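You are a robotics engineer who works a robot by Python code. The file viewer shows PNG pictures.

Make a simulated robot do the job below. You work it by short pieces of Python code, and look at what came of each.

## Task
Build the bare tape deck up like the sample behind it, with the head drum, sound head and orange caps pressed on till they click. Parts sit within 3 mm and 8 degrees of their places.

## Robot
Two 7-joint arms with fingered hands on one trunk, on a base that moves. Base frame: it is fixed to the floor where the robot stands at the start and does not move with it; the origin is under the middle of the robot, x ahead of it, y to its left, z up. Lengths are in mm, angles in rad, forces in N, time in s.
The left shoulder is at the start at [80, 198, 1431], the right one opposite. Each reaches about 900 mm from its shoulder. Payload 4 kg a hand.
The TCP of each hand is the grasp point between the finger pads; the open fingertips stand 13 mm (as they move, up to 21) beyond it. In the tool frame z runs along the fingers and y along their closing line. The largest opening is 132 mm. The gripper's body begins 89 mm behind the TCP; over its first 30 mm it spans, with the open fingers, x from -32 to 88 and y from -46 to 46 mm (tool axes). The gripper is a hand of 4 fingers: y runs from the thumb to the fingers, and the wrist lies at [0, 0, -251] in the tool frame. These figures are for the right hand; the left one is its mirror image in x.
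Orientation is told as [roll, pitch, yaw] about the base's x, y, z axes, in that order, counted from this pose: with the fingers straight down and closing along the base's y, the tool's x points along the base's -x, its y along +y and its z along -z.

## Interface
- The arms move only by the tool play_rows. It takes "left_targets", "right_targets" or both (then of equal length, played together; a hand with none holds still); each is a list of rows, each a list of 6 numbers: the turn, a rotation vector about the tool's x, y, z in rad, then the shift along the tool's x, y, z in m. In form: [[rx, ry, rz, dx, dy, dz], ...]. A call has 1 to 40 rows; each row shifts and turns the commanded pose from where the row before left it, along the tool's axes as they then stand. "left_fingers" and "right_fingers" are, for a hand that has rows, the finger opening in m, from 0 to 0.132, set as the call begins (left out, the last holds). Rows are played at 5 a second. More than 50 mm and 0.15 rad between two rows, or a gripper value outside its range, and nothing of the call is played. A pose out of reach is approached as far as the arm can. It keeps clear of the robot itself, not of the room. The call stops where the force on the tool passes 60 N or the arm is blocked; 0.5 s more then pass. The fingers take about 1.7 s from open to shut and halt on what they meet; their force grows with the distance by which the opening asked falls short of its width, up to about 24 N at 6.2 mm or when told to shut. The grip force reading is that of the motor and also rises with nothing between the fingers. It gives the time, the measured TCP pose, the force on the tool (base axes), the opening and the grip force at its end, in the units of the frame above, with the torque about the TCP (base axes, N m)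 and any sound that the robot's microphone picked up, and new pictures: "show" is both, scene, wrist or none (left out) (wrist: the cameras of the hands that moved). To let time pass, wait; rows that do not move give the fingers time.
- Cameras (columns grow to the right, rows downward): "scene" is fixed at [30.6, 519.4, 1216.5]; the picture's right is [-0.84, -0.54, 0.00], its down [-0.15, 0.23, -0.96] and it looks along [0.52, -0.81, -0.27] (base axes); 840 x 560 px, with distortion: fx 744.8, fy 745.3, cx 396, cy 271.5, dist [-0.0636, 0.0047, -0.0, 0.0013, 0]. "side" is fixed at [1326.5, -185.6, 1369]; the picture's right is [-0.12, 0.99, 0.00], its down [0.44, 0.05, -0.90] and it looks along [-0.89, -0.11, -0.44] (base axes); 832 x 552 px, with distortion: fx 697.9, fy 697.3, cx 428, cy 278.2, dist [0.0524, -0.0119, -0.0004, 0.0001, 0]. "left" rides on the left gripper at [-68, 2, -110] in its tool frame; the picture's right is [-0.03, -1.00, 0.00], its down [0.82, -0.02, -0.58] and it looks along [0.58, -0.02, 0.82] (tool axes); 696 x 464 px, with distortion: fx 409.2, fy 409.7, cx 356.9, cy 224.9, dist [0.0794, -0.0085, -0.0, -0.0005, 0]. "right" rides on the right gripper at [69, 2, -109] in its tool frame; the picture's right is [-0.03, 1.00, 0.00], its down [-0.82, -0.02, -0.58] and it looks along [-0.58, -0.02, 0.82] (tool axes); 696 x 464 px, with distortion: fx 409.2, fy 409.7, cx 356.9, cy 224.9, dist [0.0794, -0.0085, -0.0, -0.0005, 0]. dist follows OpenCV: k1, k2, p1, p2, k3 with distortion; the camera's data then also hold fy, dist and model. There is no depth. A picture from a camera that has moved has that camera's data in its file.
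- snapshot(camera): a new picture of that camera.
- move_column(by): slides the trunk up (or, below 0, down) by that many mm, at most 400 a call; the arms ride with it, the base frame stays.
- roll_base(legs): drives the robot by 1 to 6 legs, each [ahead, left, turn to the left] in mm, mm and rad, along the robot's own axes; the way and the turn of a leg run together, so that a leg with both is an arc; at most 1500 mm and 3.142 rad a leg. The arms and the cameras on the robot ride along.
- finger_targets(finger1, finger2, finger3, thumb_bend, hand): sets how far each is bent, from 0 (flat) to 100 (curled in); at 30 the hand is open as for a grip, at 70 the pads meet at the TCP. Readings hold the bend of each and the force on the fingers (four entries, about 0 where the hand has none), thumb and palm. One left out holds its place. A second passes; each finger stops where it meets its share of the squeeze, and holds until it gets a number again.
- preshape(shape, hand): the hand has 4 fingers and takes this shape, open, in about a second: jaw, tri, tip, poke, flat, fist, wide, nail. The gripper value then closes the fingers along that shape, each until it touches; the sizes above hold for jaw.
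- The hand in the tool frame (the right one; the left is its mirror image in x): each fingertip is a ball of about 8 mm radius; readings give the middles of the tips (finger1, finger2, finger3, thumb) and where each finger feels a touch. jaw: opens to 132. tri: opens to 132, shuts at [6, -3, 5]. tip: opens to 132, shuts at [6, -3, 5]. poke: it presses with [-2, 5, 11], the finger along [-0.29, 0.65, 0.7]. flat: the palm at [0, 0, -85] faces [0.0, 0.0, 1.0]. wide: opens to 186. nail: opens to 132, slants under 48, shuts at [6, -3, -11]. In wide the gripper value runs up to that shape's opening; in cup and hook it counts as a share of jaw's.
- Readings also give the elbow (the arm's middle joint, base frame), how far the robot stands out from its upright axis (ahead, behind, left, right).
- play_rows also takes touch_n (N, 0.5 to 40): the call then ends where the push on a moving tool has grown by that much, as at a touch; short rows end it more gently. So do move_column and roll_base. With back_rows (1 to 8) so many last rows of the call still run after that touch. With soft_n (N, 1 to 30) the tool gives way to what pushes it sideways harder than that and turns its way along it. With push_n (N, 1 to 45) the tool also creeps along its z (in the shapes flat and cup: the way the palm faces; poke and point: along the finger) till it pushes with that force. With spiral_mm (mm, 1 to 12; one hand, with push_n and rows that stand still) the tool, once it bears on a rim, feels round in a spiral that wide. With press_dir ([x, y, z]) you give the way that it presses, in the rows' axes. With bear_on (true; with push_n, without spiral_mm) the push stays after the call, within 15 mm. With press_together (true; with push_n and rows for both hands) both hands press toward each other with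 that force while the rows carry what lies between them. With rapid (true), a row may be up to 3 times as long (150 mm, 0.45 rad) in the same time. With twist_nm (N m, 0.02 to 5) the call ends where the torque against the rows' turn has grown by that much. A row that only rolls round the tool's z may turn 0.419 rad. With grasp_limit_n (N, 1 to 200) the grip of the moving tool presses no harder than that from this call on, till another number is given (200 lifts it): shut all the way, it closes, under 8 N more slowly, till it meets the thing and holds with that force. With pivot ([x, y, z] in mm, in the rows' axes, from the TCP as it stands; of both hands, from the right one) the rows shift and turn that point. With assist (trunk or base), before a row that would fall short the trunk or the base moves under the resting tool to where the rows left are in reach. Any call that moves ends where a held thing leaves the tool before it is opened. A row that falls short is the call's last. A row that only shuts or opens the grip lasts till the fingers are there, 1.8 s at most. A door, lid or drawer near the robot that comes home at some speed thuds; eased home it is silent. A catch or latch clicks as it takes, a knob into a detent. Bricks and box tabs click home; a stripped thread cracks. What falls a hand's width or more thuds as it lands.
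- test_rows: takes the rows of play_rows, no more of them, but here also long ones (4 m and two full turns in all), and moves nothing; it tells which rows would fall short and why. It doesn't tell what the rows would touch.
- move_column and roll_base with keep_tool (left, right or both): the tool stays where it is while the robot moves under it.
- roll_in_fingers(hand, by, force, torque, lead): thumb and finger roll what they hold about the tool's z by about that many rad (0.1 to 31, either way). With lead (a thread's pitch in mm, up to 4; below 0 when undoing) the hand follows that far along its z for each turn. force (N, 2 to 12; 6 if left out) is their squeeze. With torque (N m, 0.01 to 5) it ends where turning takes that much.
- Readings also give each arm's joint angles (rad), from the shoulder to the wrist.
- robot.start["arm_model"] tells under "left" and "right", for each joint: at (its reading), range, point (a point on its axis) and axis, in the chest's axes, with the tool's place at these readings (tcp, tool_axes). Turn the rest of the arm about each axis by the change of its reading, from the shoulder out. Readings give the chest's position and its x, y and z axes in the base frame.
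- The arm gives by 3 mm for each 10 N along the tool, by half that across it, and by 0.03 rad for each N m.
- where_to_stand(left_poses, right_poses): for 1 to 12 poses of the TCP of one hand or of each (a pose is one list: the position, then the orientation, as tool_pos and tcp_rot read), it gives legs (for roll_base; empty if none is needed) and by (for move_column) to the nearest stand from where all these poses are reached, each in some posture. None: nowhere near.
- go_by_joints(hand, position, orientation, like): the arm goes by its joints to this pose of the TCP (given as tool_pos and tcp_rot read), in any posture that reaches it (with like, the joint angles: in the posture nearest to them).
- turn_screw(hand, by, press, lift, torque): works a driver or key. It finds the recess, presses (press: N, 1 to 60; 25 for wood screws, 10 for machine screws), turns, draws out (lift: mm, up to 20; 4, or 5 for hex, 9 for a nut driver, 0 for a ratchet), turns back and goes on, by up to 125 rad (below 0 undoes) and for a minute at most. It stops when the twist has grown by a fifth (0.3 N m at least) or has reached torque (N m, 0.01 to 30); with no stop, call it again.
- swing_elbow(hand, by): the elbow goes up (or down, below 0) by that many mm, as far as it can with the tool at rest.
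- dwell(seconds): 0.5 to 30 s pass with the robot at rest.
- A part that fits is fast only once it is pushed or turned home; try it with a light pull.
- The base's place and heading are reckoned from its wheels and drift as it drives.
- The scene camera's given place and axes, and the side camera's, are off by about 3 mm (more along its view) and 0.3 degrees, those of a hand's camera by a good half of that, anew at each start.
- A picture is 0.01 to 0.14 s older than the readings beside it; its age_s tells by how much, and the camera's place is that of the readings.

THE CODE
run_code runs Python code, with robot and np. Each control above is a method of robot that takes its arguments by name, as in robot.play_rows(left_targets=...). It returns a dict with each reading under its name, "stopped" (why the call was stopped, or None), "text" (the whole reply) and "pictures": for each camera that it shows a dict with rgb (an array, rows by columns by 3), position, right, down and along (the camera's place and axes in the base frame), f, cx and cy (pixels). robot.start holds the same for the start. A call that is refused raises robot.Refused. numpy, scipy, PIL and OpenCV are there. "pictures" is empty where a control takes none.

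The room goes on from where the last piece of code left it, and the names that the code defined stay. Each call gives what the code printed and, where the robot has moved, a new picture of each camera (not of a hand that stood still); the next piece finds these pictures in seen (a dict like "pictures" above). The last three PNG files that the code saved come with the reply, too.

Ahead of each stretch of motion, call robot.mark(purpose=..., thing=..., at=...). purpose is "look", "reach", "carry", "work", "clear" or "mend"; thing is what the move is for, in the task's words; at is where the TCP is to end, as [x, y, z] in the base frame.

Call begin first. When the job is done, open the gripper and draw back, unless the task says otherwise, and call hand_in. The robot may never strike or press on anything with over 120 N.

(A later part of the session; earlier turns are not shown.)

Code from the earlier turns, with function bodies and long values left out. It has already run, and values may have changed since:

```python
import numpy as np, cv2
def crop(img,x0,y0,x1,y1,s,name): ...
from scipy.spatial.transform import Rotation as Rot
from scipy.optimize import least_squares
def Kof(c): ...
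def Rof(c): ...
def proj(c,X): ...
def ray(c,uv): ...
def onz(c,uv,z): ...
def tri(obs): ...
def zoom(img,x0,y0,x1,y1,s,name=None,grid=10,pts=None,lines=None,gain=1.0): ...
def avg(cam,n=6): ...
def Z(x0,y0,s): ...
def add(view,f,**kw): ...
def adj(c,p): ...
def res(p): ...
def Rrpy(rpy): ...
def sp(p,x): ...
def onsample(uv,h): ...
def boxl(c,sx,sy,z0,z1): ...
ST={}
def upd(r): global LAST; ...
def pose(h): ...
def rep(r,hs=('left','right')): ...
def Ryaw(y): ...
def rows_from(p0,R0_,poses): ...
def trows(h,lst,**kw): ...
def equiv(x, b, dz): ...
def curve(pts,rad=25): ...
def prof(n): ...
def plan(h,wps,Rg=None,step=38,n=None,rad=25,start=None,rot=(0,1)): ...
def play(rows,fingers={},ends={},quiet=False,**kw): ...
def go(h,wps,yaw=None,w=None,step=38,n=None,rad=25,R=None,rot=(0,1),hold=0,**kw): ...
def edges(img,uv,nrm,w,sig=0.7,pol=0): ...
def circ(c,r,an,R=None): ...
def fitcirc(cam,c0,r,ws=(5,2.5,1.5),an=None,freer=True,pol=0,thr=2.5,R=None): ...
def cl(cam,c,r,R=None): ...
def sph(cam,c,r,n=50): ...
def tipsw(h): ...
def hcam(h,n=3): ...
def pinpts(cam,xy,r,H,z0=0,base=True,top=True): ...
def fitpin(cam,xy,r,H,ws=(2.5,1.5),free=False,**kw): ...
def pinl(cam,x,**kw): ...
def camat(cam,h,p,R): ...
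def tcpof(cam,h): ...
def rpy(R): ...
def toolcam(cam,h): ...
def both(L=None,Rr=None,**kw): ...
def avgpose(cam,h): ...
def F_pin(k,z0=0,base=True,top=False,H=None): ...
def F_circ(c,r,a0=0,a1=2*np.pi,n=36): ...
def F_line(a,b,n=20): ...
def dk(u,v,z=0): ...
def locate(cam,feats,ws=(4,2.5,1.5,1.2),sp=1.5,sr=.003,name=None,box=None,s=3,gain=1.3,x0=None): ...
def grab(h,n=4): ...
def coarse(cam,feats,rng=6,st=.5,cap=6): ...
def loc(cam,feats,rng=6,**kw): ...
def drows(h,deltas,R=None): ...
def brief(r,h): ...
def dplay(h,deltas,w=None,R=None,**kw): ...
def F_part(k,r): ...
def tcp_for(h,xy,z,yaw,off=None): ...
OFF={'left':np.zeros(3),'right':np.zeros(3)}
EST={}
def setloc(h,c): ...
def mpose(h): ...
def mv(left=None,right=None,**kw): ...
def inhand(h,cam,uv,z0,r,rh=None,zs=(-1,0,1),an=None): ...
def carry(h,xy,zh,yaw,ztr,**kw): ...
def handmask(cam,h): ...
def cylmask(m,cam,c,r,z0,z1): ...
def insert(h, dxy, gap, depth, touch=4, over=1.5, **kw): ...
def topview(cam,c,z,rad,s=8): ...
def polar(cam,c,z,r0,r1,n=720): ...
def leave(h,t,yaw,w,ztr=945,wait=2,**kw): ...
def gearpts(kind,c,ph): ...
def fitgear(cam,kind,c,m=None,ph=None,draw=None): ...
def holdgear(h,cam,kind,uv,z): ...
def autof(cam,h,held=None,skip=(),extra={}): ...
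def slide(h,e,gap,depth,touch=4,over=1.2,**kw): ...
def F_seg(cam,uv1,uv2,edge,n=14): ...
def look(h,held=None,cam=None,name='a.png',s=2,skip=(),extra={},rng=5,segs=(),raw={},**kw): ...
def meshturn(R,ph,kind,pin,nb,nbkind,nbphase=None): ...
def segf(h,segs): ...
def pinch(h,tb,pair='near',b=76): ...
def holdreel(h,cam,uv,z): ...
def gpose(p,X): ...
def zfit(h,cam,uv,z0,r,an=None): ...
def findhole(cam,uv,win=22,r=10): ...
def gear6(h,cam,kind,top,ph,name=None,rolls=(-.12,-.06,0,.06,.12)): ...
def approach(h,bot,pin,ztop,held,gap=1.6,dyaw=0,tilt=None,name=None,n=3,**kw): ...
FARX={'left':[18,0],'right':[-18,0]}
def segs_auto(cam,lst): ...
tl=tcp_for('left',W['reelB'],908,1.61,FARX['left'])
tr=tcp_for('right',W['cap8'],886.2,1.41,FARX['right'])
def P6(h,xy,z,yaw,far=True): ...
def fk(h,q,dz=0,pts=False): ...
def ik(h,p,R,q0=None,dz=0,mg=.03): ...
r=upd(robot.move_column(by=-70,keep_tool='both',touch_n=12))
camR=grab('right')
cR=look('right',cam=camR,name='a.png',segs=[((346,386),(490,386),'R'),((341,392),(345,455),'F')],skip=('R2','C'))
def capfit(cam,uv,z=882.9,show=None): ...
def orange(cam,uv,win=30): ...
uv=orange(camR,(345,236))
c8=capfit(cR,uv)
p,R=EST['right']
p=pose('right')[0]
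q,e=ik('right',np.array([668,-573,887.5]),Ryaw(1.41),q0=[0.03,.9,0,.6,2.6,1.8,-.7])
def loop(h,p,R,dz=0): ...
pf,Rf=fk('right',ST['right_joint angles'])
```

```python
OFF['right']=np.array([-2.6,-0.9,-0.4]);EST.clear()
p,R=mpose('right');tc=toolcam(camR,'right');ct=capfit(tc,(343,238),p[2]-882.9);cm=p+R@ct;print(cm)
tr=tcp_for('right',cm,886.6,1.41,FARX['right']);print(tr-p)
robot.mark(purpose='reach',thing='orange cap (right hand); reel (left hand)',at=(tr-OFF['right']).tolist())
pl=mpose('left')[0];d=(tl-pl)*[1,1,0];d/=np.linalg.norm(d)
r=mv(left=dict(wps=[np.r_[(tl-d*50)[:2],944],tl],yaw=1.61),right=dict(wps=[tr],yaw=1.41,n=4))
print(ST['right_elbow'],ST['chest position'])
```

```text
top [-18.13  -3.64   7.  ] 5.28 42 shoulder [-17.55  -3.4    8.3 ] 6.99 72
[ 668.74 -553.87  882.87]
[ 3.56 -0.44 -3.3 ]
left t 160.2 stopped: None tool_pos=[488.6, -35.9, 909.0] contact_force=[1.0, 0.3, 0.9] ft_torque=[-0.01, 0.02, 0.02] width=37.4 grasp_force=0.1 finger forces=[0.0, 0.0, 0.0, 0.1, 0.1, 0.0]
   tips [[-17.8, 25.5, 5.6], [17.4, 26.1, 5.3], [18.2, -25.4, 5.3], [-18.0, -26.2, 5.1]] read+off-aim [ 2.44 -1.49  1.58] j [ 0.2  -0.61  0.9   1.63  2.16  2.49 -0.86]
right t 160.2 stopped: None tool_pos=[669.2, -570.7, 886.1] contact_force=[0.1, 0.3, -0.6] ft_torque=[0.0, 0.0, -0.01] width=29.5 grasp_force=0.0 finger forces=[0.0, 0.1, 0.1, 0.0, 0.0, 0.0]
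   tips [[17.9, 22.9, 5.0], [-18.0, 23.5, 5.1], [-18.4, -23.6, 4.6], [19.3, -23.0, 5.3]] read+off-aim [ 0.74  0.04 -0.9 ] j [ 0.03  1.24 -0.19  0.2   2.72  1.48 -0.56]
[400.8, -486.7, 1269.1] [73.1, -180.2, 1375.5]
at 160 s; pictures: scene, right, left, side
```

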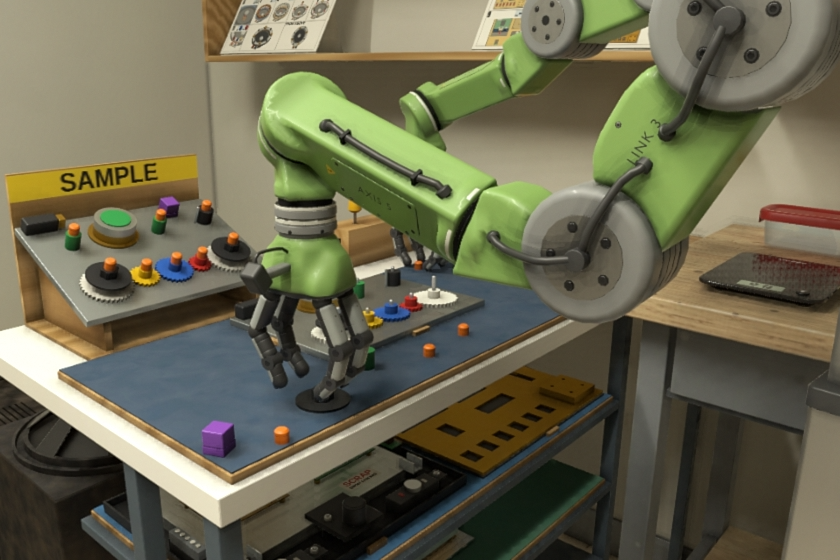

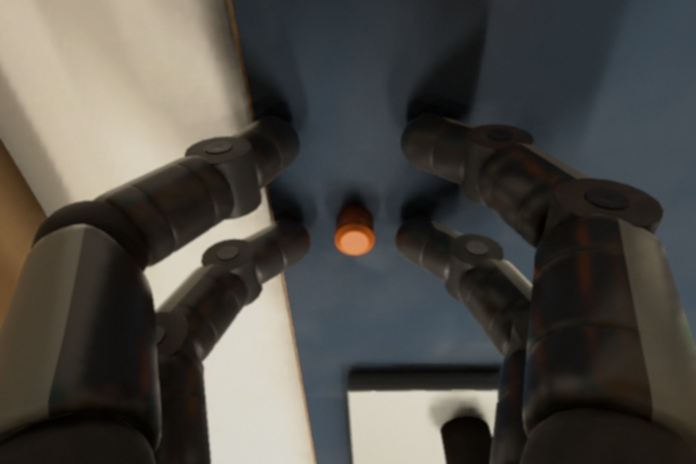

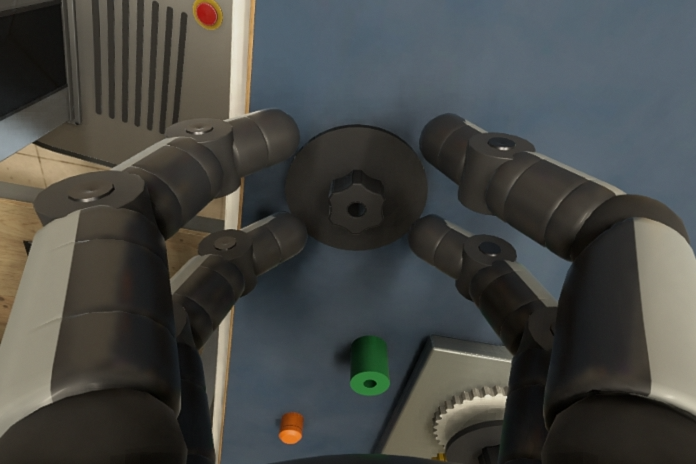

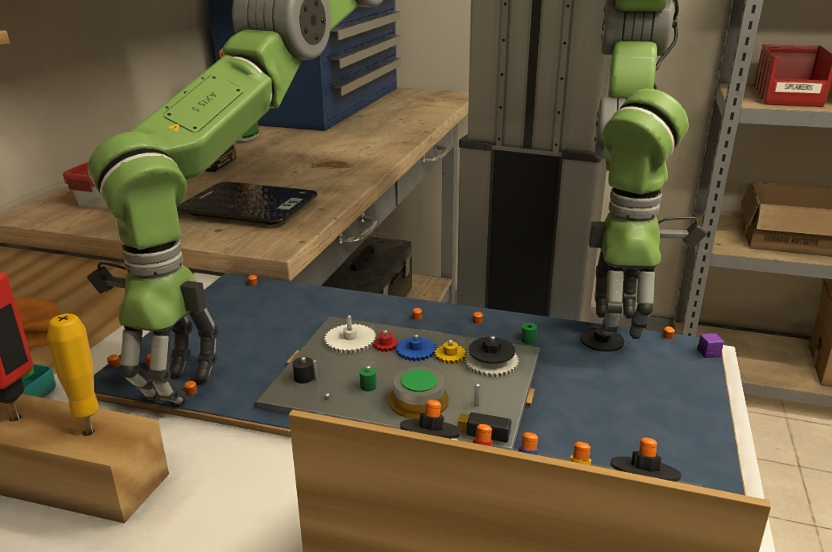

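```python
p=pose('right')[0]
path=[[*p[:2],910,1.41],[640,-520,940,1.41],[553,-356,940,1.41],[553,-356,912,1.41]]
r=trows('right',path)
if 'fall short' in r['text']:
    robot.mark(purpose='mend',thing='right elbow, to carry the orange cap',at=p.tolist())
    r=upd(robot.swing_elbow(hand='right',by=-42));brief(r,'right');print(ST['right_elbow'],ST['right_joint angles'],ST['chest position'])
    trows('right',path)
EST.clear()
camR=grab('right');tc=toolcam(camR,'right');p,R=mpose('right');ct=capfit(tc,orange(camR,(354,241)),p[2]-882.9)
zoom(camR['rgb'],250,150,470,320,5,'b.png',gain=1.4)
```

```text
every row is in reach
right fingertips at the last pose, as now bent (base frame): [[527.0, -371.0, 907.0], [532.0, -336.0, 907.0], [578.0, -343.0, 907.0], [572.0, -380.0, 907.0]]
top [-17.03   0.38   2.8 ] 5.2 44 shoulder [-16.43   0.48   4.1 ] 6.91 72
at 160 s; pictures: scene, side, b.png
```

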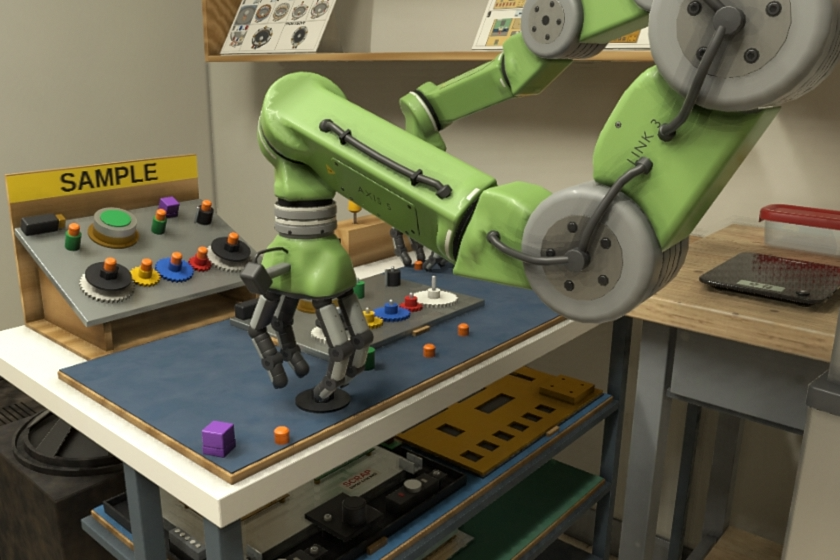

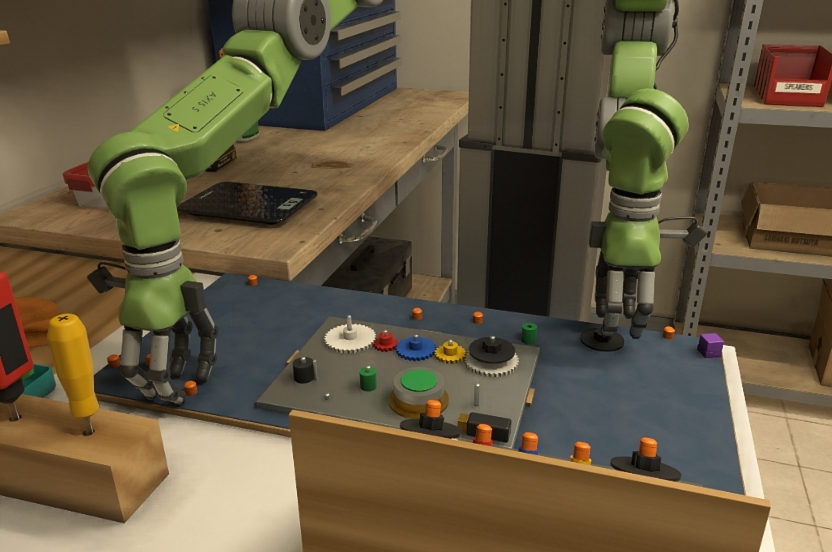

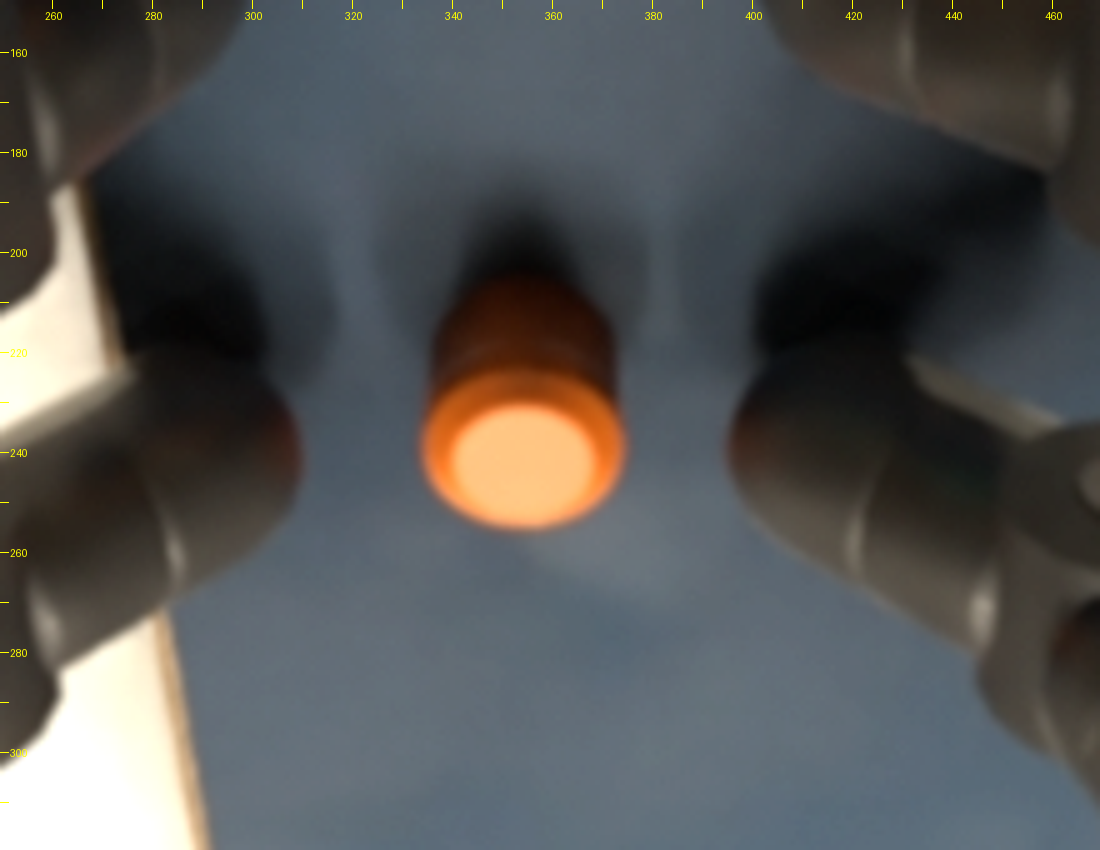

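```python
robot.mark(purpose='reach',thing='orange cap',at=pose('right')[0].tolist())
r=pinch('right',74,pair='far',b=74)
camR=grab('right');tc=toolcam(camR,'right');ct=capfit(tc,orange(camR,(354,241)),4.0)
zoom(camR['rgb'],250,150,470,320,5,'b.png',gain=1.4)
```

```text
right t 161.4 stopped: None tool_pos=[669.1, -570.7, 886.2] contact_force=[-0.5, 0.7, -0.3] ft_torque=[0.02, -0.03, 0.01] width=30.9 grasp_force=2.6 finger forces=[0.1, 2.5, 2.7, 0.1, 0.0, 0.0]
  >> right_mean force [0.18, -0.12, -0.03]
  >> right_touch [None, [-16.3, 4.1, 5.0], [-17.8, -9.6, 5.0], None]
   tips [[17.9, 22.9, 5.0], [-18.3, 10.3, 3.9], [-17.8, -15.9, 3.8], [19.3, -23.0, 5.3]] [61.0, 69.0, 66.0, 61.0]
top [-17.87  -3.57   4.  ] 5.18 56 shoulder [-17.53  -3.38   5.3 ] 7.11 40
at 161 s; pictures: scene, side, b.png
```

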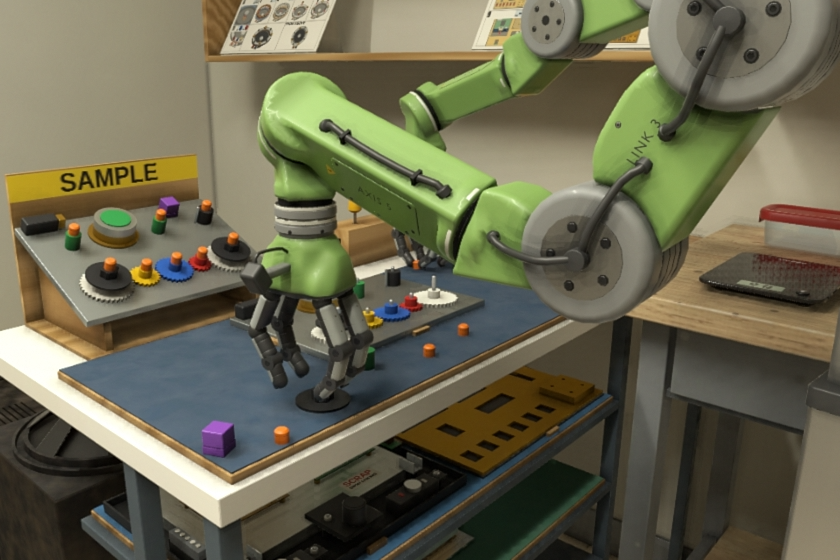

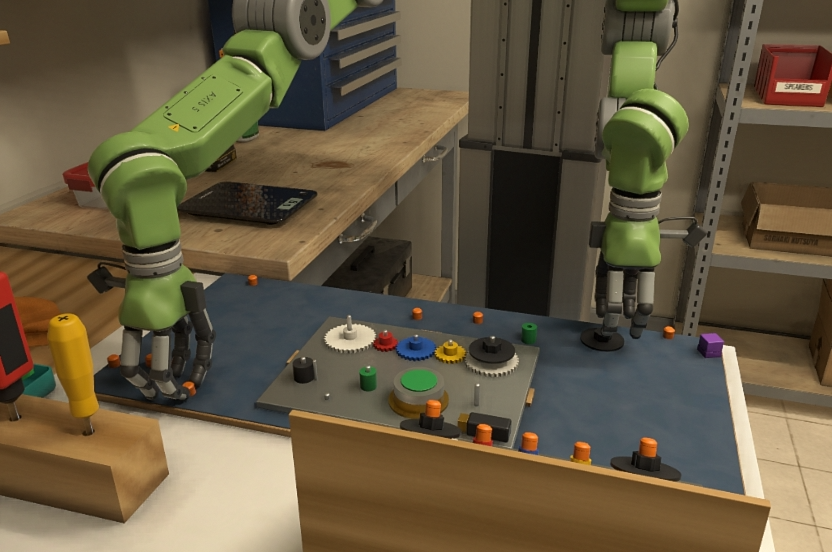

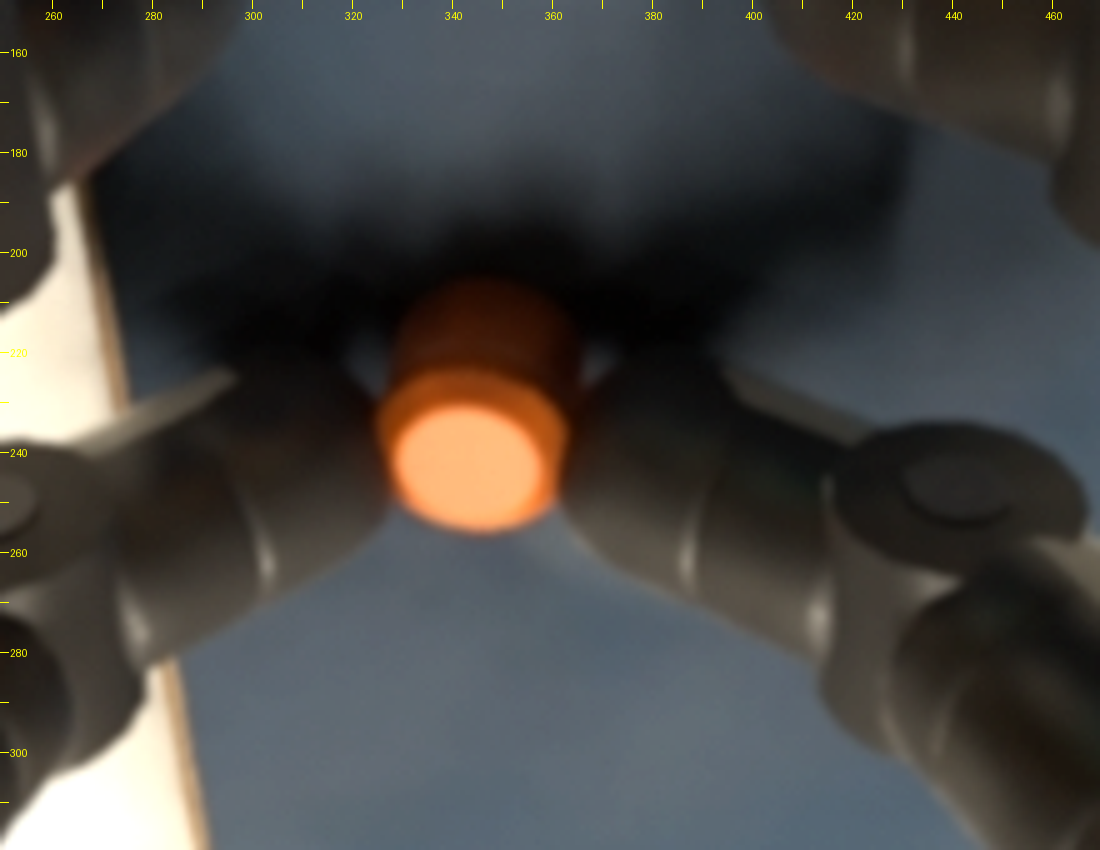

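```python
robot.mark(purpose='mend',thing='orange cap',at=(pose('right')[0]+[1.5,0,-2]).tolist())
r=pinch('right',63,pair='far',b=63)
camR=grab('right');tc=toolcam(camR,'right');ct=capfit(tc,orange(camR,(348,241)),4.0)
R=pose('right')[1];d=R@np.array([0,ct[1],0]);print(d)
r=dplay('right',[d*.8+[0,0,-.5],[0,0,0],[0,0,0]],push_n=2.5);print(ST['right_fingertips'],ST['right_joint angles'])
camR=grab('right');tc=toolcam(camR,'right');ct=capfit(tc,orange(camR,(352,244)),2.5)
zoom(camR['rgb'],250,150,470,320,5,'b.png',gain=1.4)
```

```text
right t 162.5 stopped: None tool_pos=[669.2, -570.8, 886.1] contact_force=[-0.4, 0.1, 0.0] ft_torque=[-0.04, 0.0, -0.01] width=30.9 grasp_force=0.1 finger forces=[0.0, 0.0, 0.0, 0.0, 0.0, 0.1]
  >> right_mean force [-0.17, -0.26, -0.2]
   tips [[17.9, 22.9, 5.0], [-18.3, 19.4, 4.2], [-17.7, -19.5, 5.1], [19.3, -23.0, 5.3]] [61.0, 63.0, 63.0, 61.0]
top [-18.05  -0.95   4.  ] 5.24 45 shoulder [-17.43  -0.87   5.3 ] 7.0 69
[ 0.94 -0.16  0.  ]
t 163.5 stopped: None tool_pos=[670.6, -572.1, 885.1] contact_force=[0.2, 1.1, 2.8] ft_torque=[0.08, 0.04, 0.01] width=30.9 grasp_force=1.8 finger forces=[0.0, 3.2, 0.1, 0.0, 0.3, 0.0]
  >> right_mean force [-0.12, 0.37, 2.28]
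  >> right_touch [None, [-18.4, 17.7, 13.7], None, None]
[[17.9, 22.9, 5.0], [-18.8, 19.3, 5.2], [-17.7, -19.5, 5.1], [19.3, -23.0, 5.3]] [0.026, 1.204, -0.19, 0.279, 2.697, 1.529, -0.588]
top [-17.33  -0.06   2.5 ] 5.17 44 shoulder [-16.77   0.08   3.8 ] 6.92 72
at 164 s; pictures: scene, side, b.png
```

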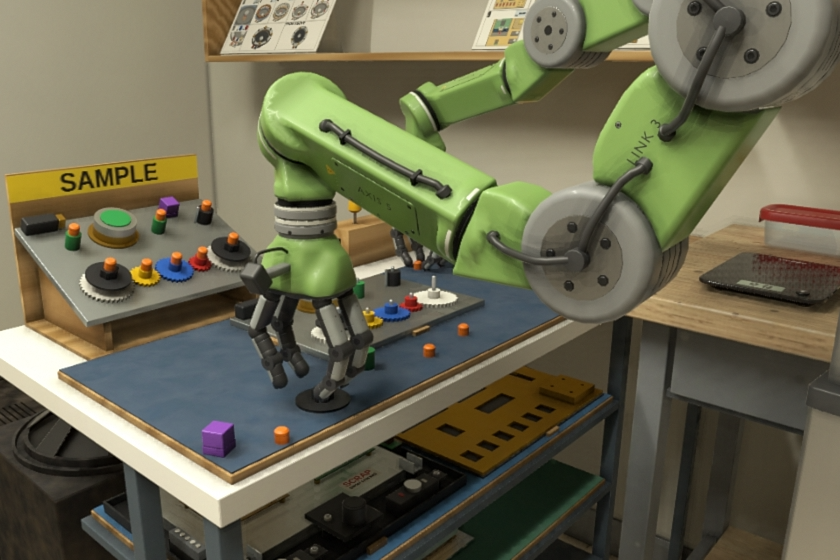

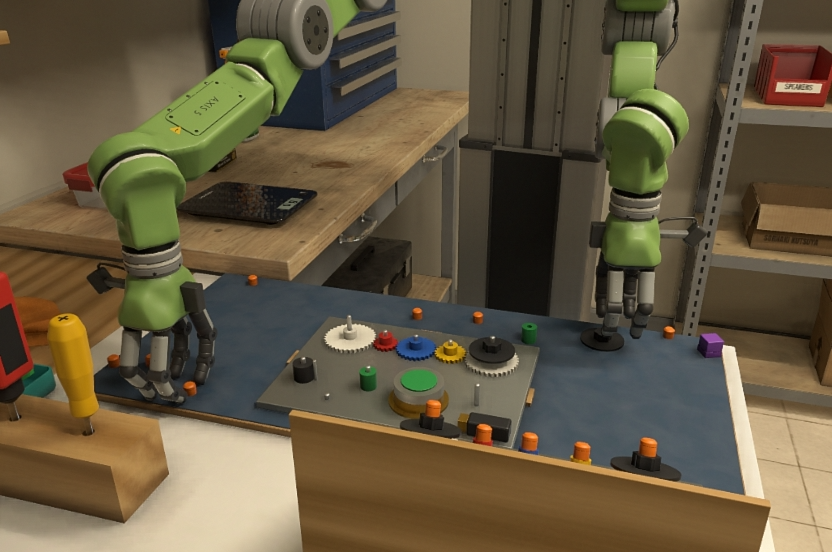

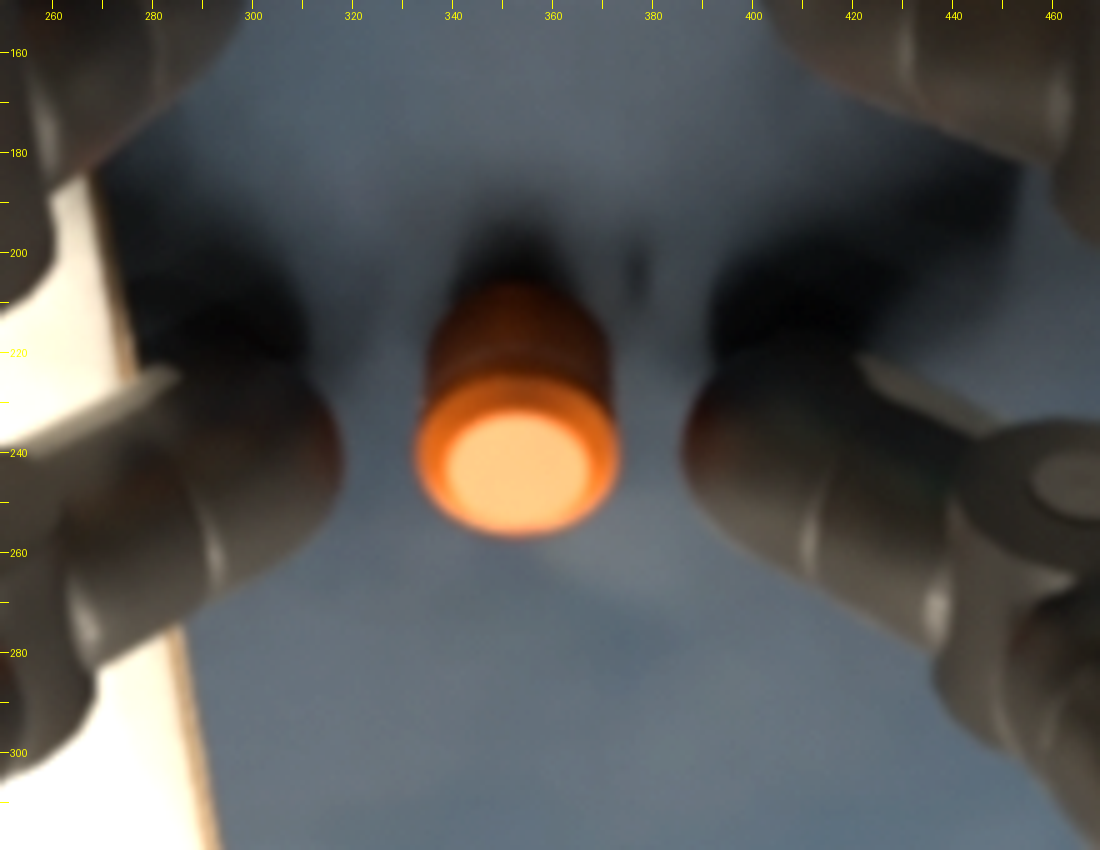

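```python
r=pinch('right',67.5,pair='far',b=67.5)
camR=grab('right');tc=toolcam(camR,'right');ct=capfit(tc,orange(camR,(352,244)),2.5)
zoom(camR['rgb'],250,150,470,320,5,'b.png',gain=1.4)
```

```text
right t 164.4 stopped: None tool_pos=[668.3, -571.4, 887.7] contact_force=[-2.2, 1.1, 5.8] ft_torque=[0.17, 0.14, 0.08] width=30.9 grasp_force=3.5 finger forces=[0.0, 6.4, 0.0, 0.0, 0.1, 0.0]
  >> right_mean force [-1.95, 0.42, 5.75]
  >> right_touch [None, [-17.1, 17.5, 14.9], None, None]
   tips [[17.9, 22.9, 5.0], [-17.8, 18.6, 6.1], [-18.2, -13.3, 5.0], [19.3, -23.0, 5.3]] [61.0, 64.0, 67.0, 61.0]
top [-17.03   2.3    2.5 ] 5.01 56 shoulder [-17.18   2.03   3.8 ] 7.15 36
at 164 s; pictures: scene, side, b.png
```

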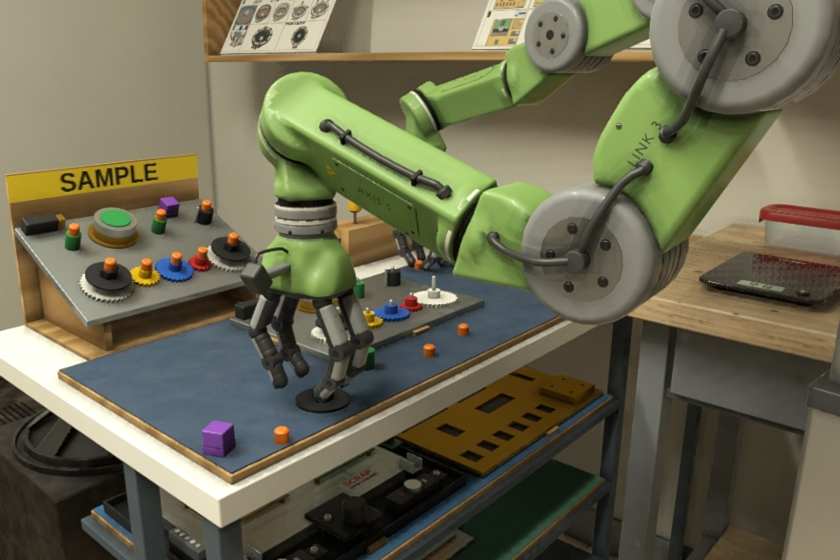

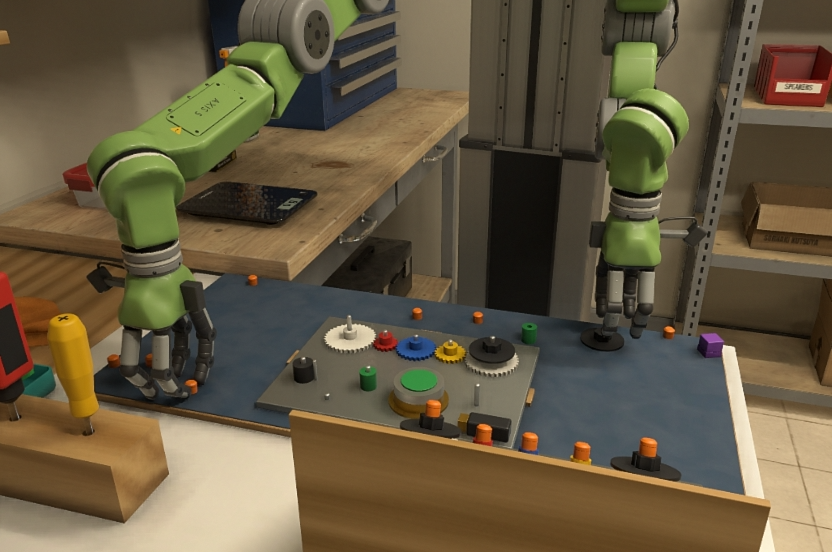

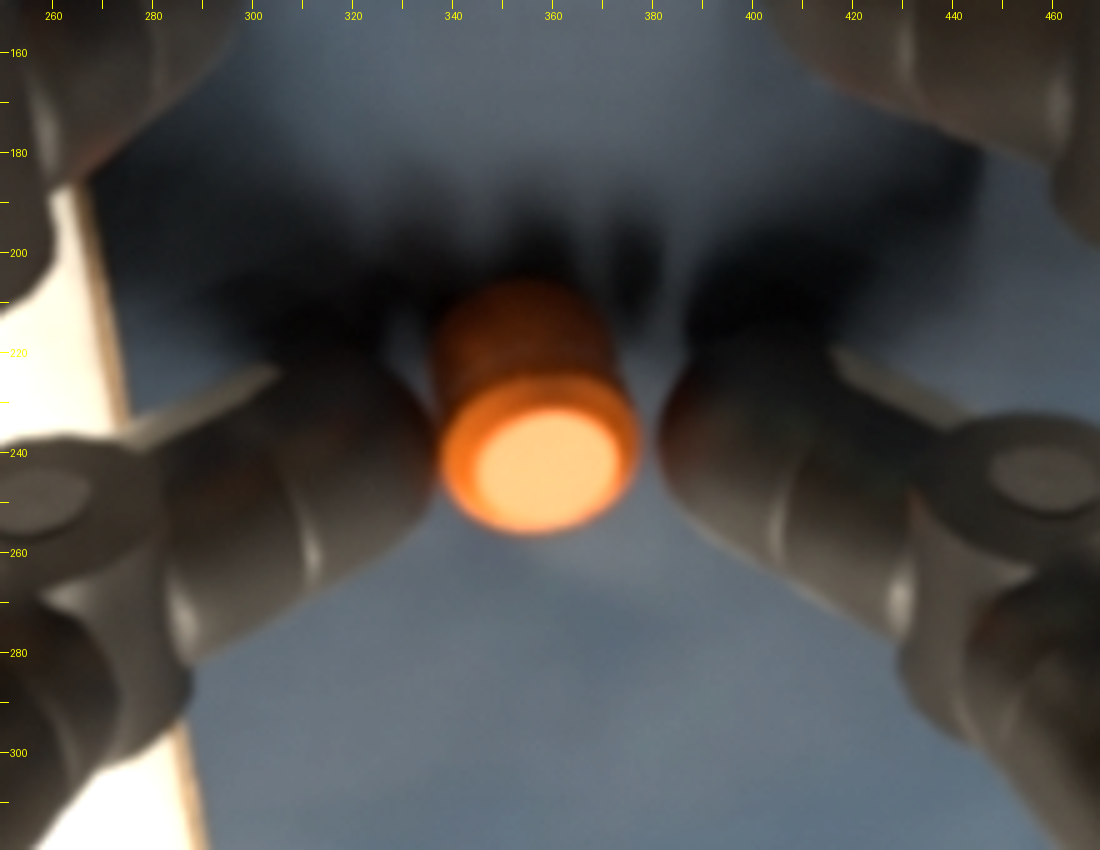

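```python
r=dplay('right',[[0,0,1.3],[0,0,0]],w=22);print(ST['right_fingertips'],ST['right_bend'],ST['right_joint angles'])
camR=grab('right');tc=toolcam(camR,'right');ct=capfit(tc,orange(camR,(352,244)),2.5)
zoom(camR['rgb'],250,150,470,320,5,'b.png',gain=1.4)
```

```text
t 165.0 stopped: None tool_pos=[671.2, -571.5, 886.4] contact_force=[0.0, 1.2, 1.7] ft_torque=[0.01, -0.02, 0.04] width=21.8 grasp_force=0.1 finger forces=[0.0, 0.6, 0.2, 0.1, 1.2, 0.0]
  >> right_touch [None, [-17.3, 19.1, 14.5], None, [18.2, -20.8, 13.9]]
[[17.5, 19.9, 4.7], [-18.5, 19.3, 6.0], [-18.0, -18.2, 5.2], [19.0, -18.8, 4.8]] [63.0, 63.0, 64.0, 64.0] [0.028, 1.183, -0.178, 0.311, 2.683, 1.564, -0.602]
top [-17.15   1.66   2.5 ] 5.17 48 shoulder [-16.51   1.63   3.8 ] 6.9 72
at 165 s; pictures: scene, right, side, b.png
```

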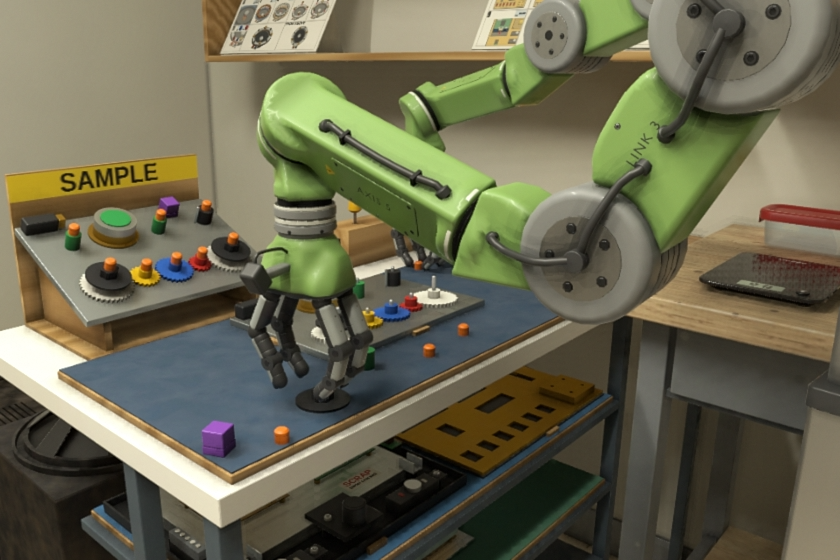

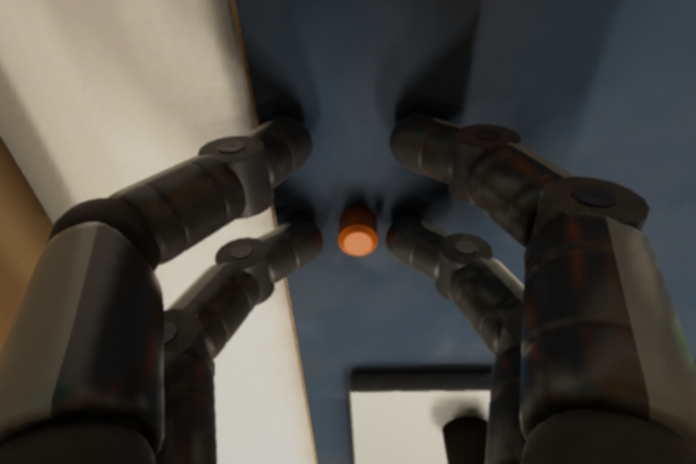

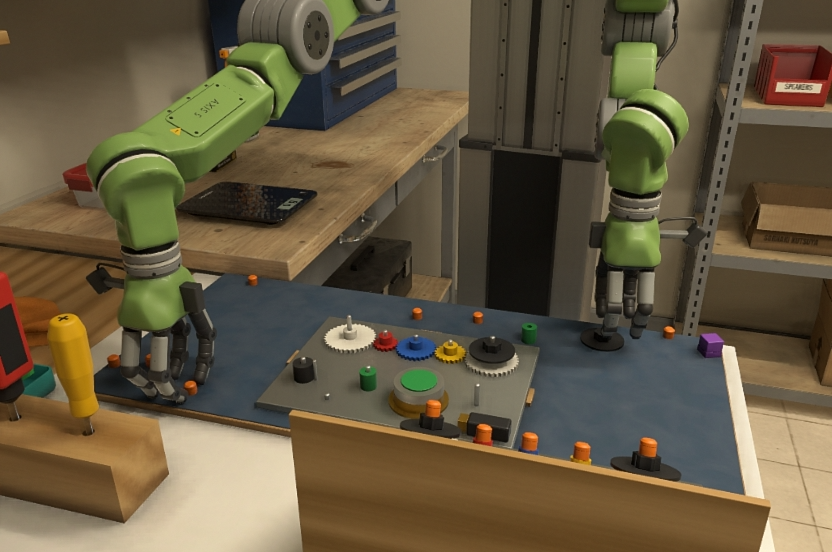

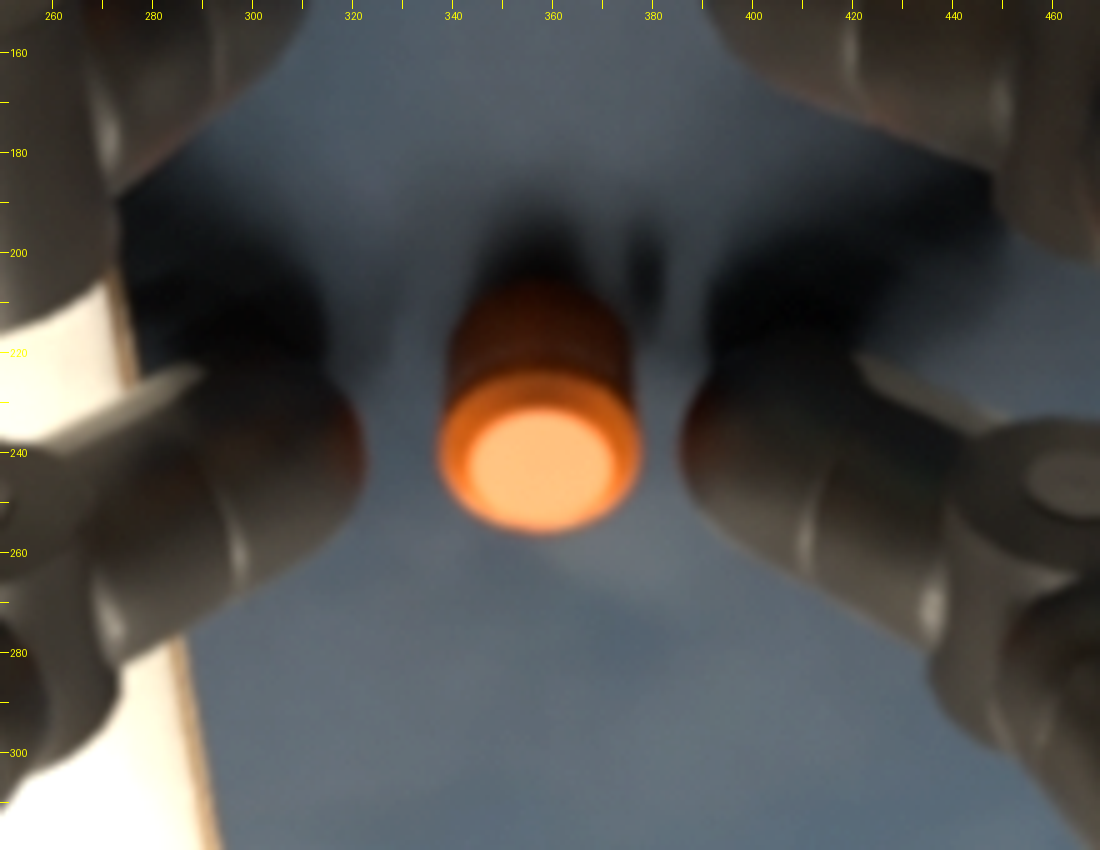

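```python
R=pose('right')[1];d=R@np.array([0.5,1.1,0])+[0,0,.6]
r=dplay('right',[d]+[[0,0,0]]*5,w=0);print(ST['right_fingertips'],ST['right_bend'],ST['right_joint angles'])
camR=grab('right');tc=toolcam(camR,'right');ct=capfit(tc,orange(camR,(352,244)),2.5)
zoom(camR['rgb'],250,150,470,320,5,'b.png',gain=1.4)
```

```text
t 166.7 stopped: None tool_pos=[669.8, -572.0, 886.0] contact_force=[0.0, -0.7, 2.0] ft_torque=[-0.04, 0.01, -0.01] width=0.6 grasp_force=13.8 finger forces=[0.0, 11.7, 11.5, 0.0, 0.0, 0.0]
  >> right_mean force [-0.47, 0.15, 2.07]
  >> right_touch [None, [-18.4, 7.3, 6.0], [-18.1, -6.5, 3.5], None]
[[17.8, 6.6, 4.7], [-18.5, 12.5, 4.4], [-18.1, -12.2, 4.3], [19.6, -3.6, 4.2]] [70.0, 68.0, 68.0, 70.0] [0.026, 1.119, -0.157, 0.408, 2.653, 1.634, -0.628]
top [-18.34  -0.25   2.5 ] 5.24 58 shoulder [-17.75  -0.26   3.8 ] 6.93 46
at 167 s; pictures: scene, right, side, b.png
```

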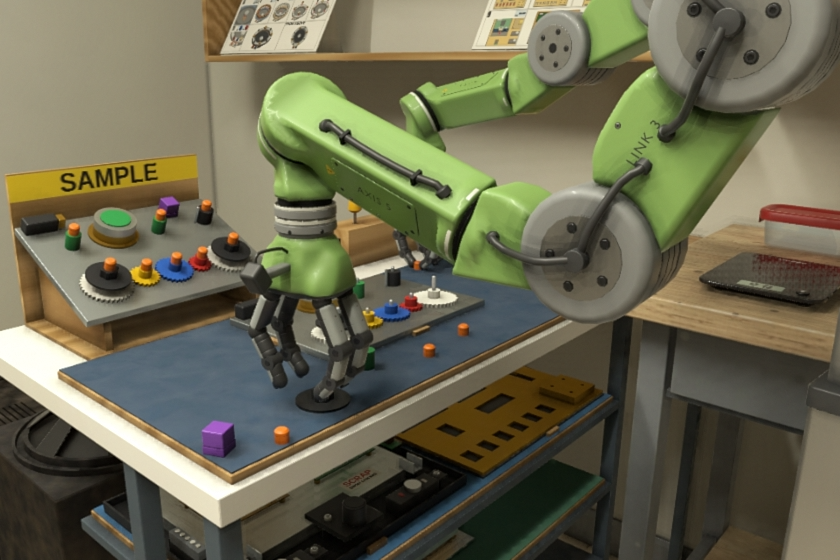

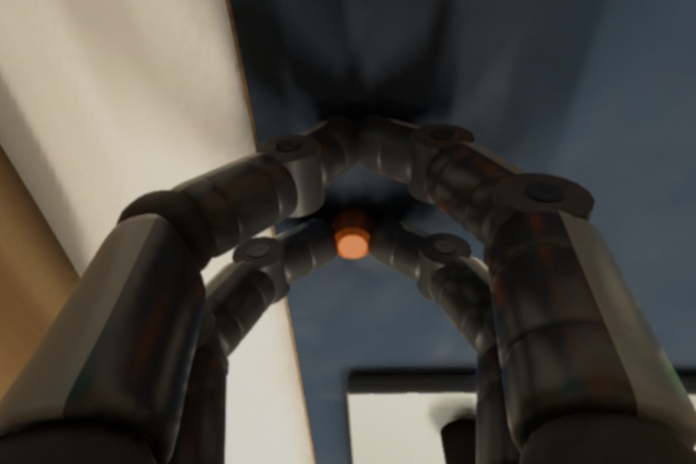

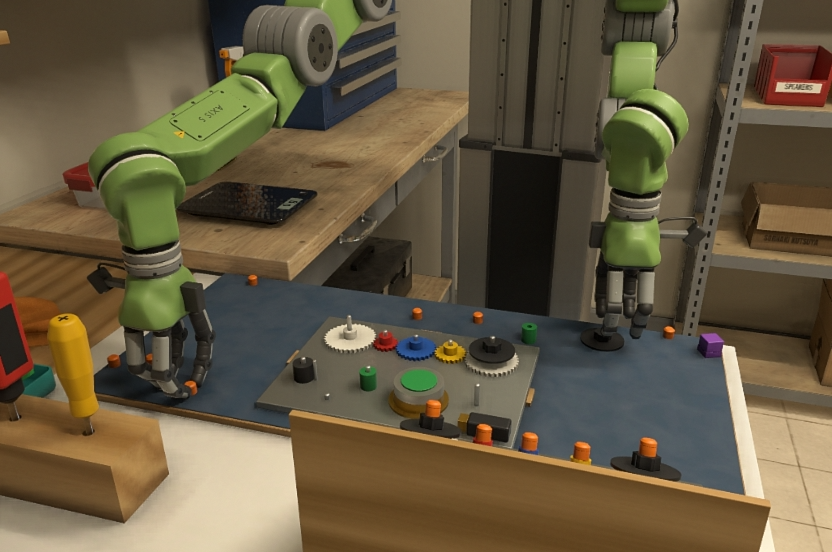

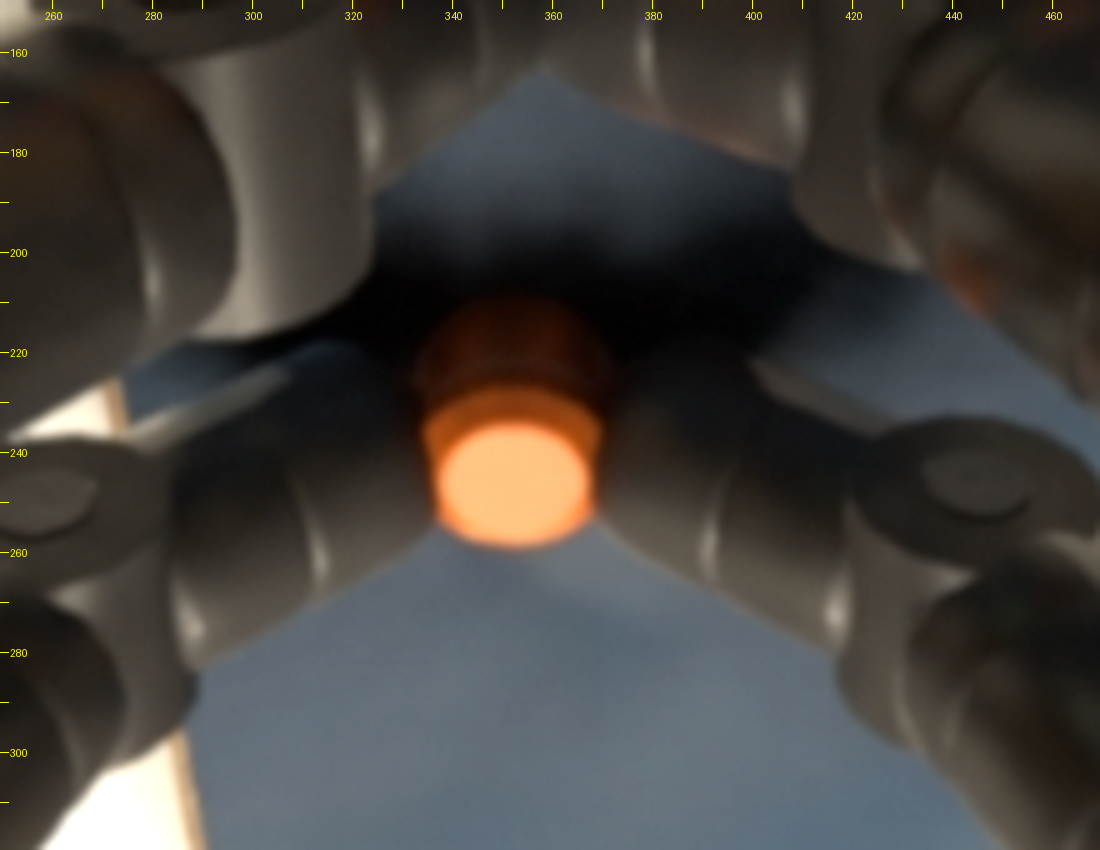

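```python
r=upd(robot.finger_targets(hand='right',finger1=62,thumb_bend=62));brief(r,'right');print(ST['right_fingertips'],ST['right_bend'])
camR=grab('right',8);tc=toolcam(camR,'right');ct=capfit(tc,orange(camR,(352,244)),2.0)
zoom(camR['rgb'],310,190,400,270,10,'b.png',gain=2.2)
```

```text
t 167.6 stopped: None tool_pos=[670.1, -572.1, 886.3] contact_force=[0.3, 0.1, -0.6] ft_torque=[-0.01, 0.04, -0.01] width=23.4 grasp_force=6.1 finger forces=[0.0, 6.1, 5.6, 0.0, 0.2, 0.0]
  >> right_mean force [-0.17, -0.07, 0.48]
  >> right_touch [None, [-17.8, 7.6, 6.5], [-18.1, -6.5, 4.8], [16.8, -21.8, 13.5]]
[[18.0, 18.5, 4.8], [-17.9, 12.9, 4.9], [-17.7, -12.5, 5.0], [18.4, -19.9, 5.6]] [64.0, 67.0, 67.0, 63.0]
top [-17.71  -0.13   2.  ] 5.23 60 shoulder [-17.05  -0.15   3.3 ] 6.92 49
at 168 s; pictures: scene, right, side, b.png
```

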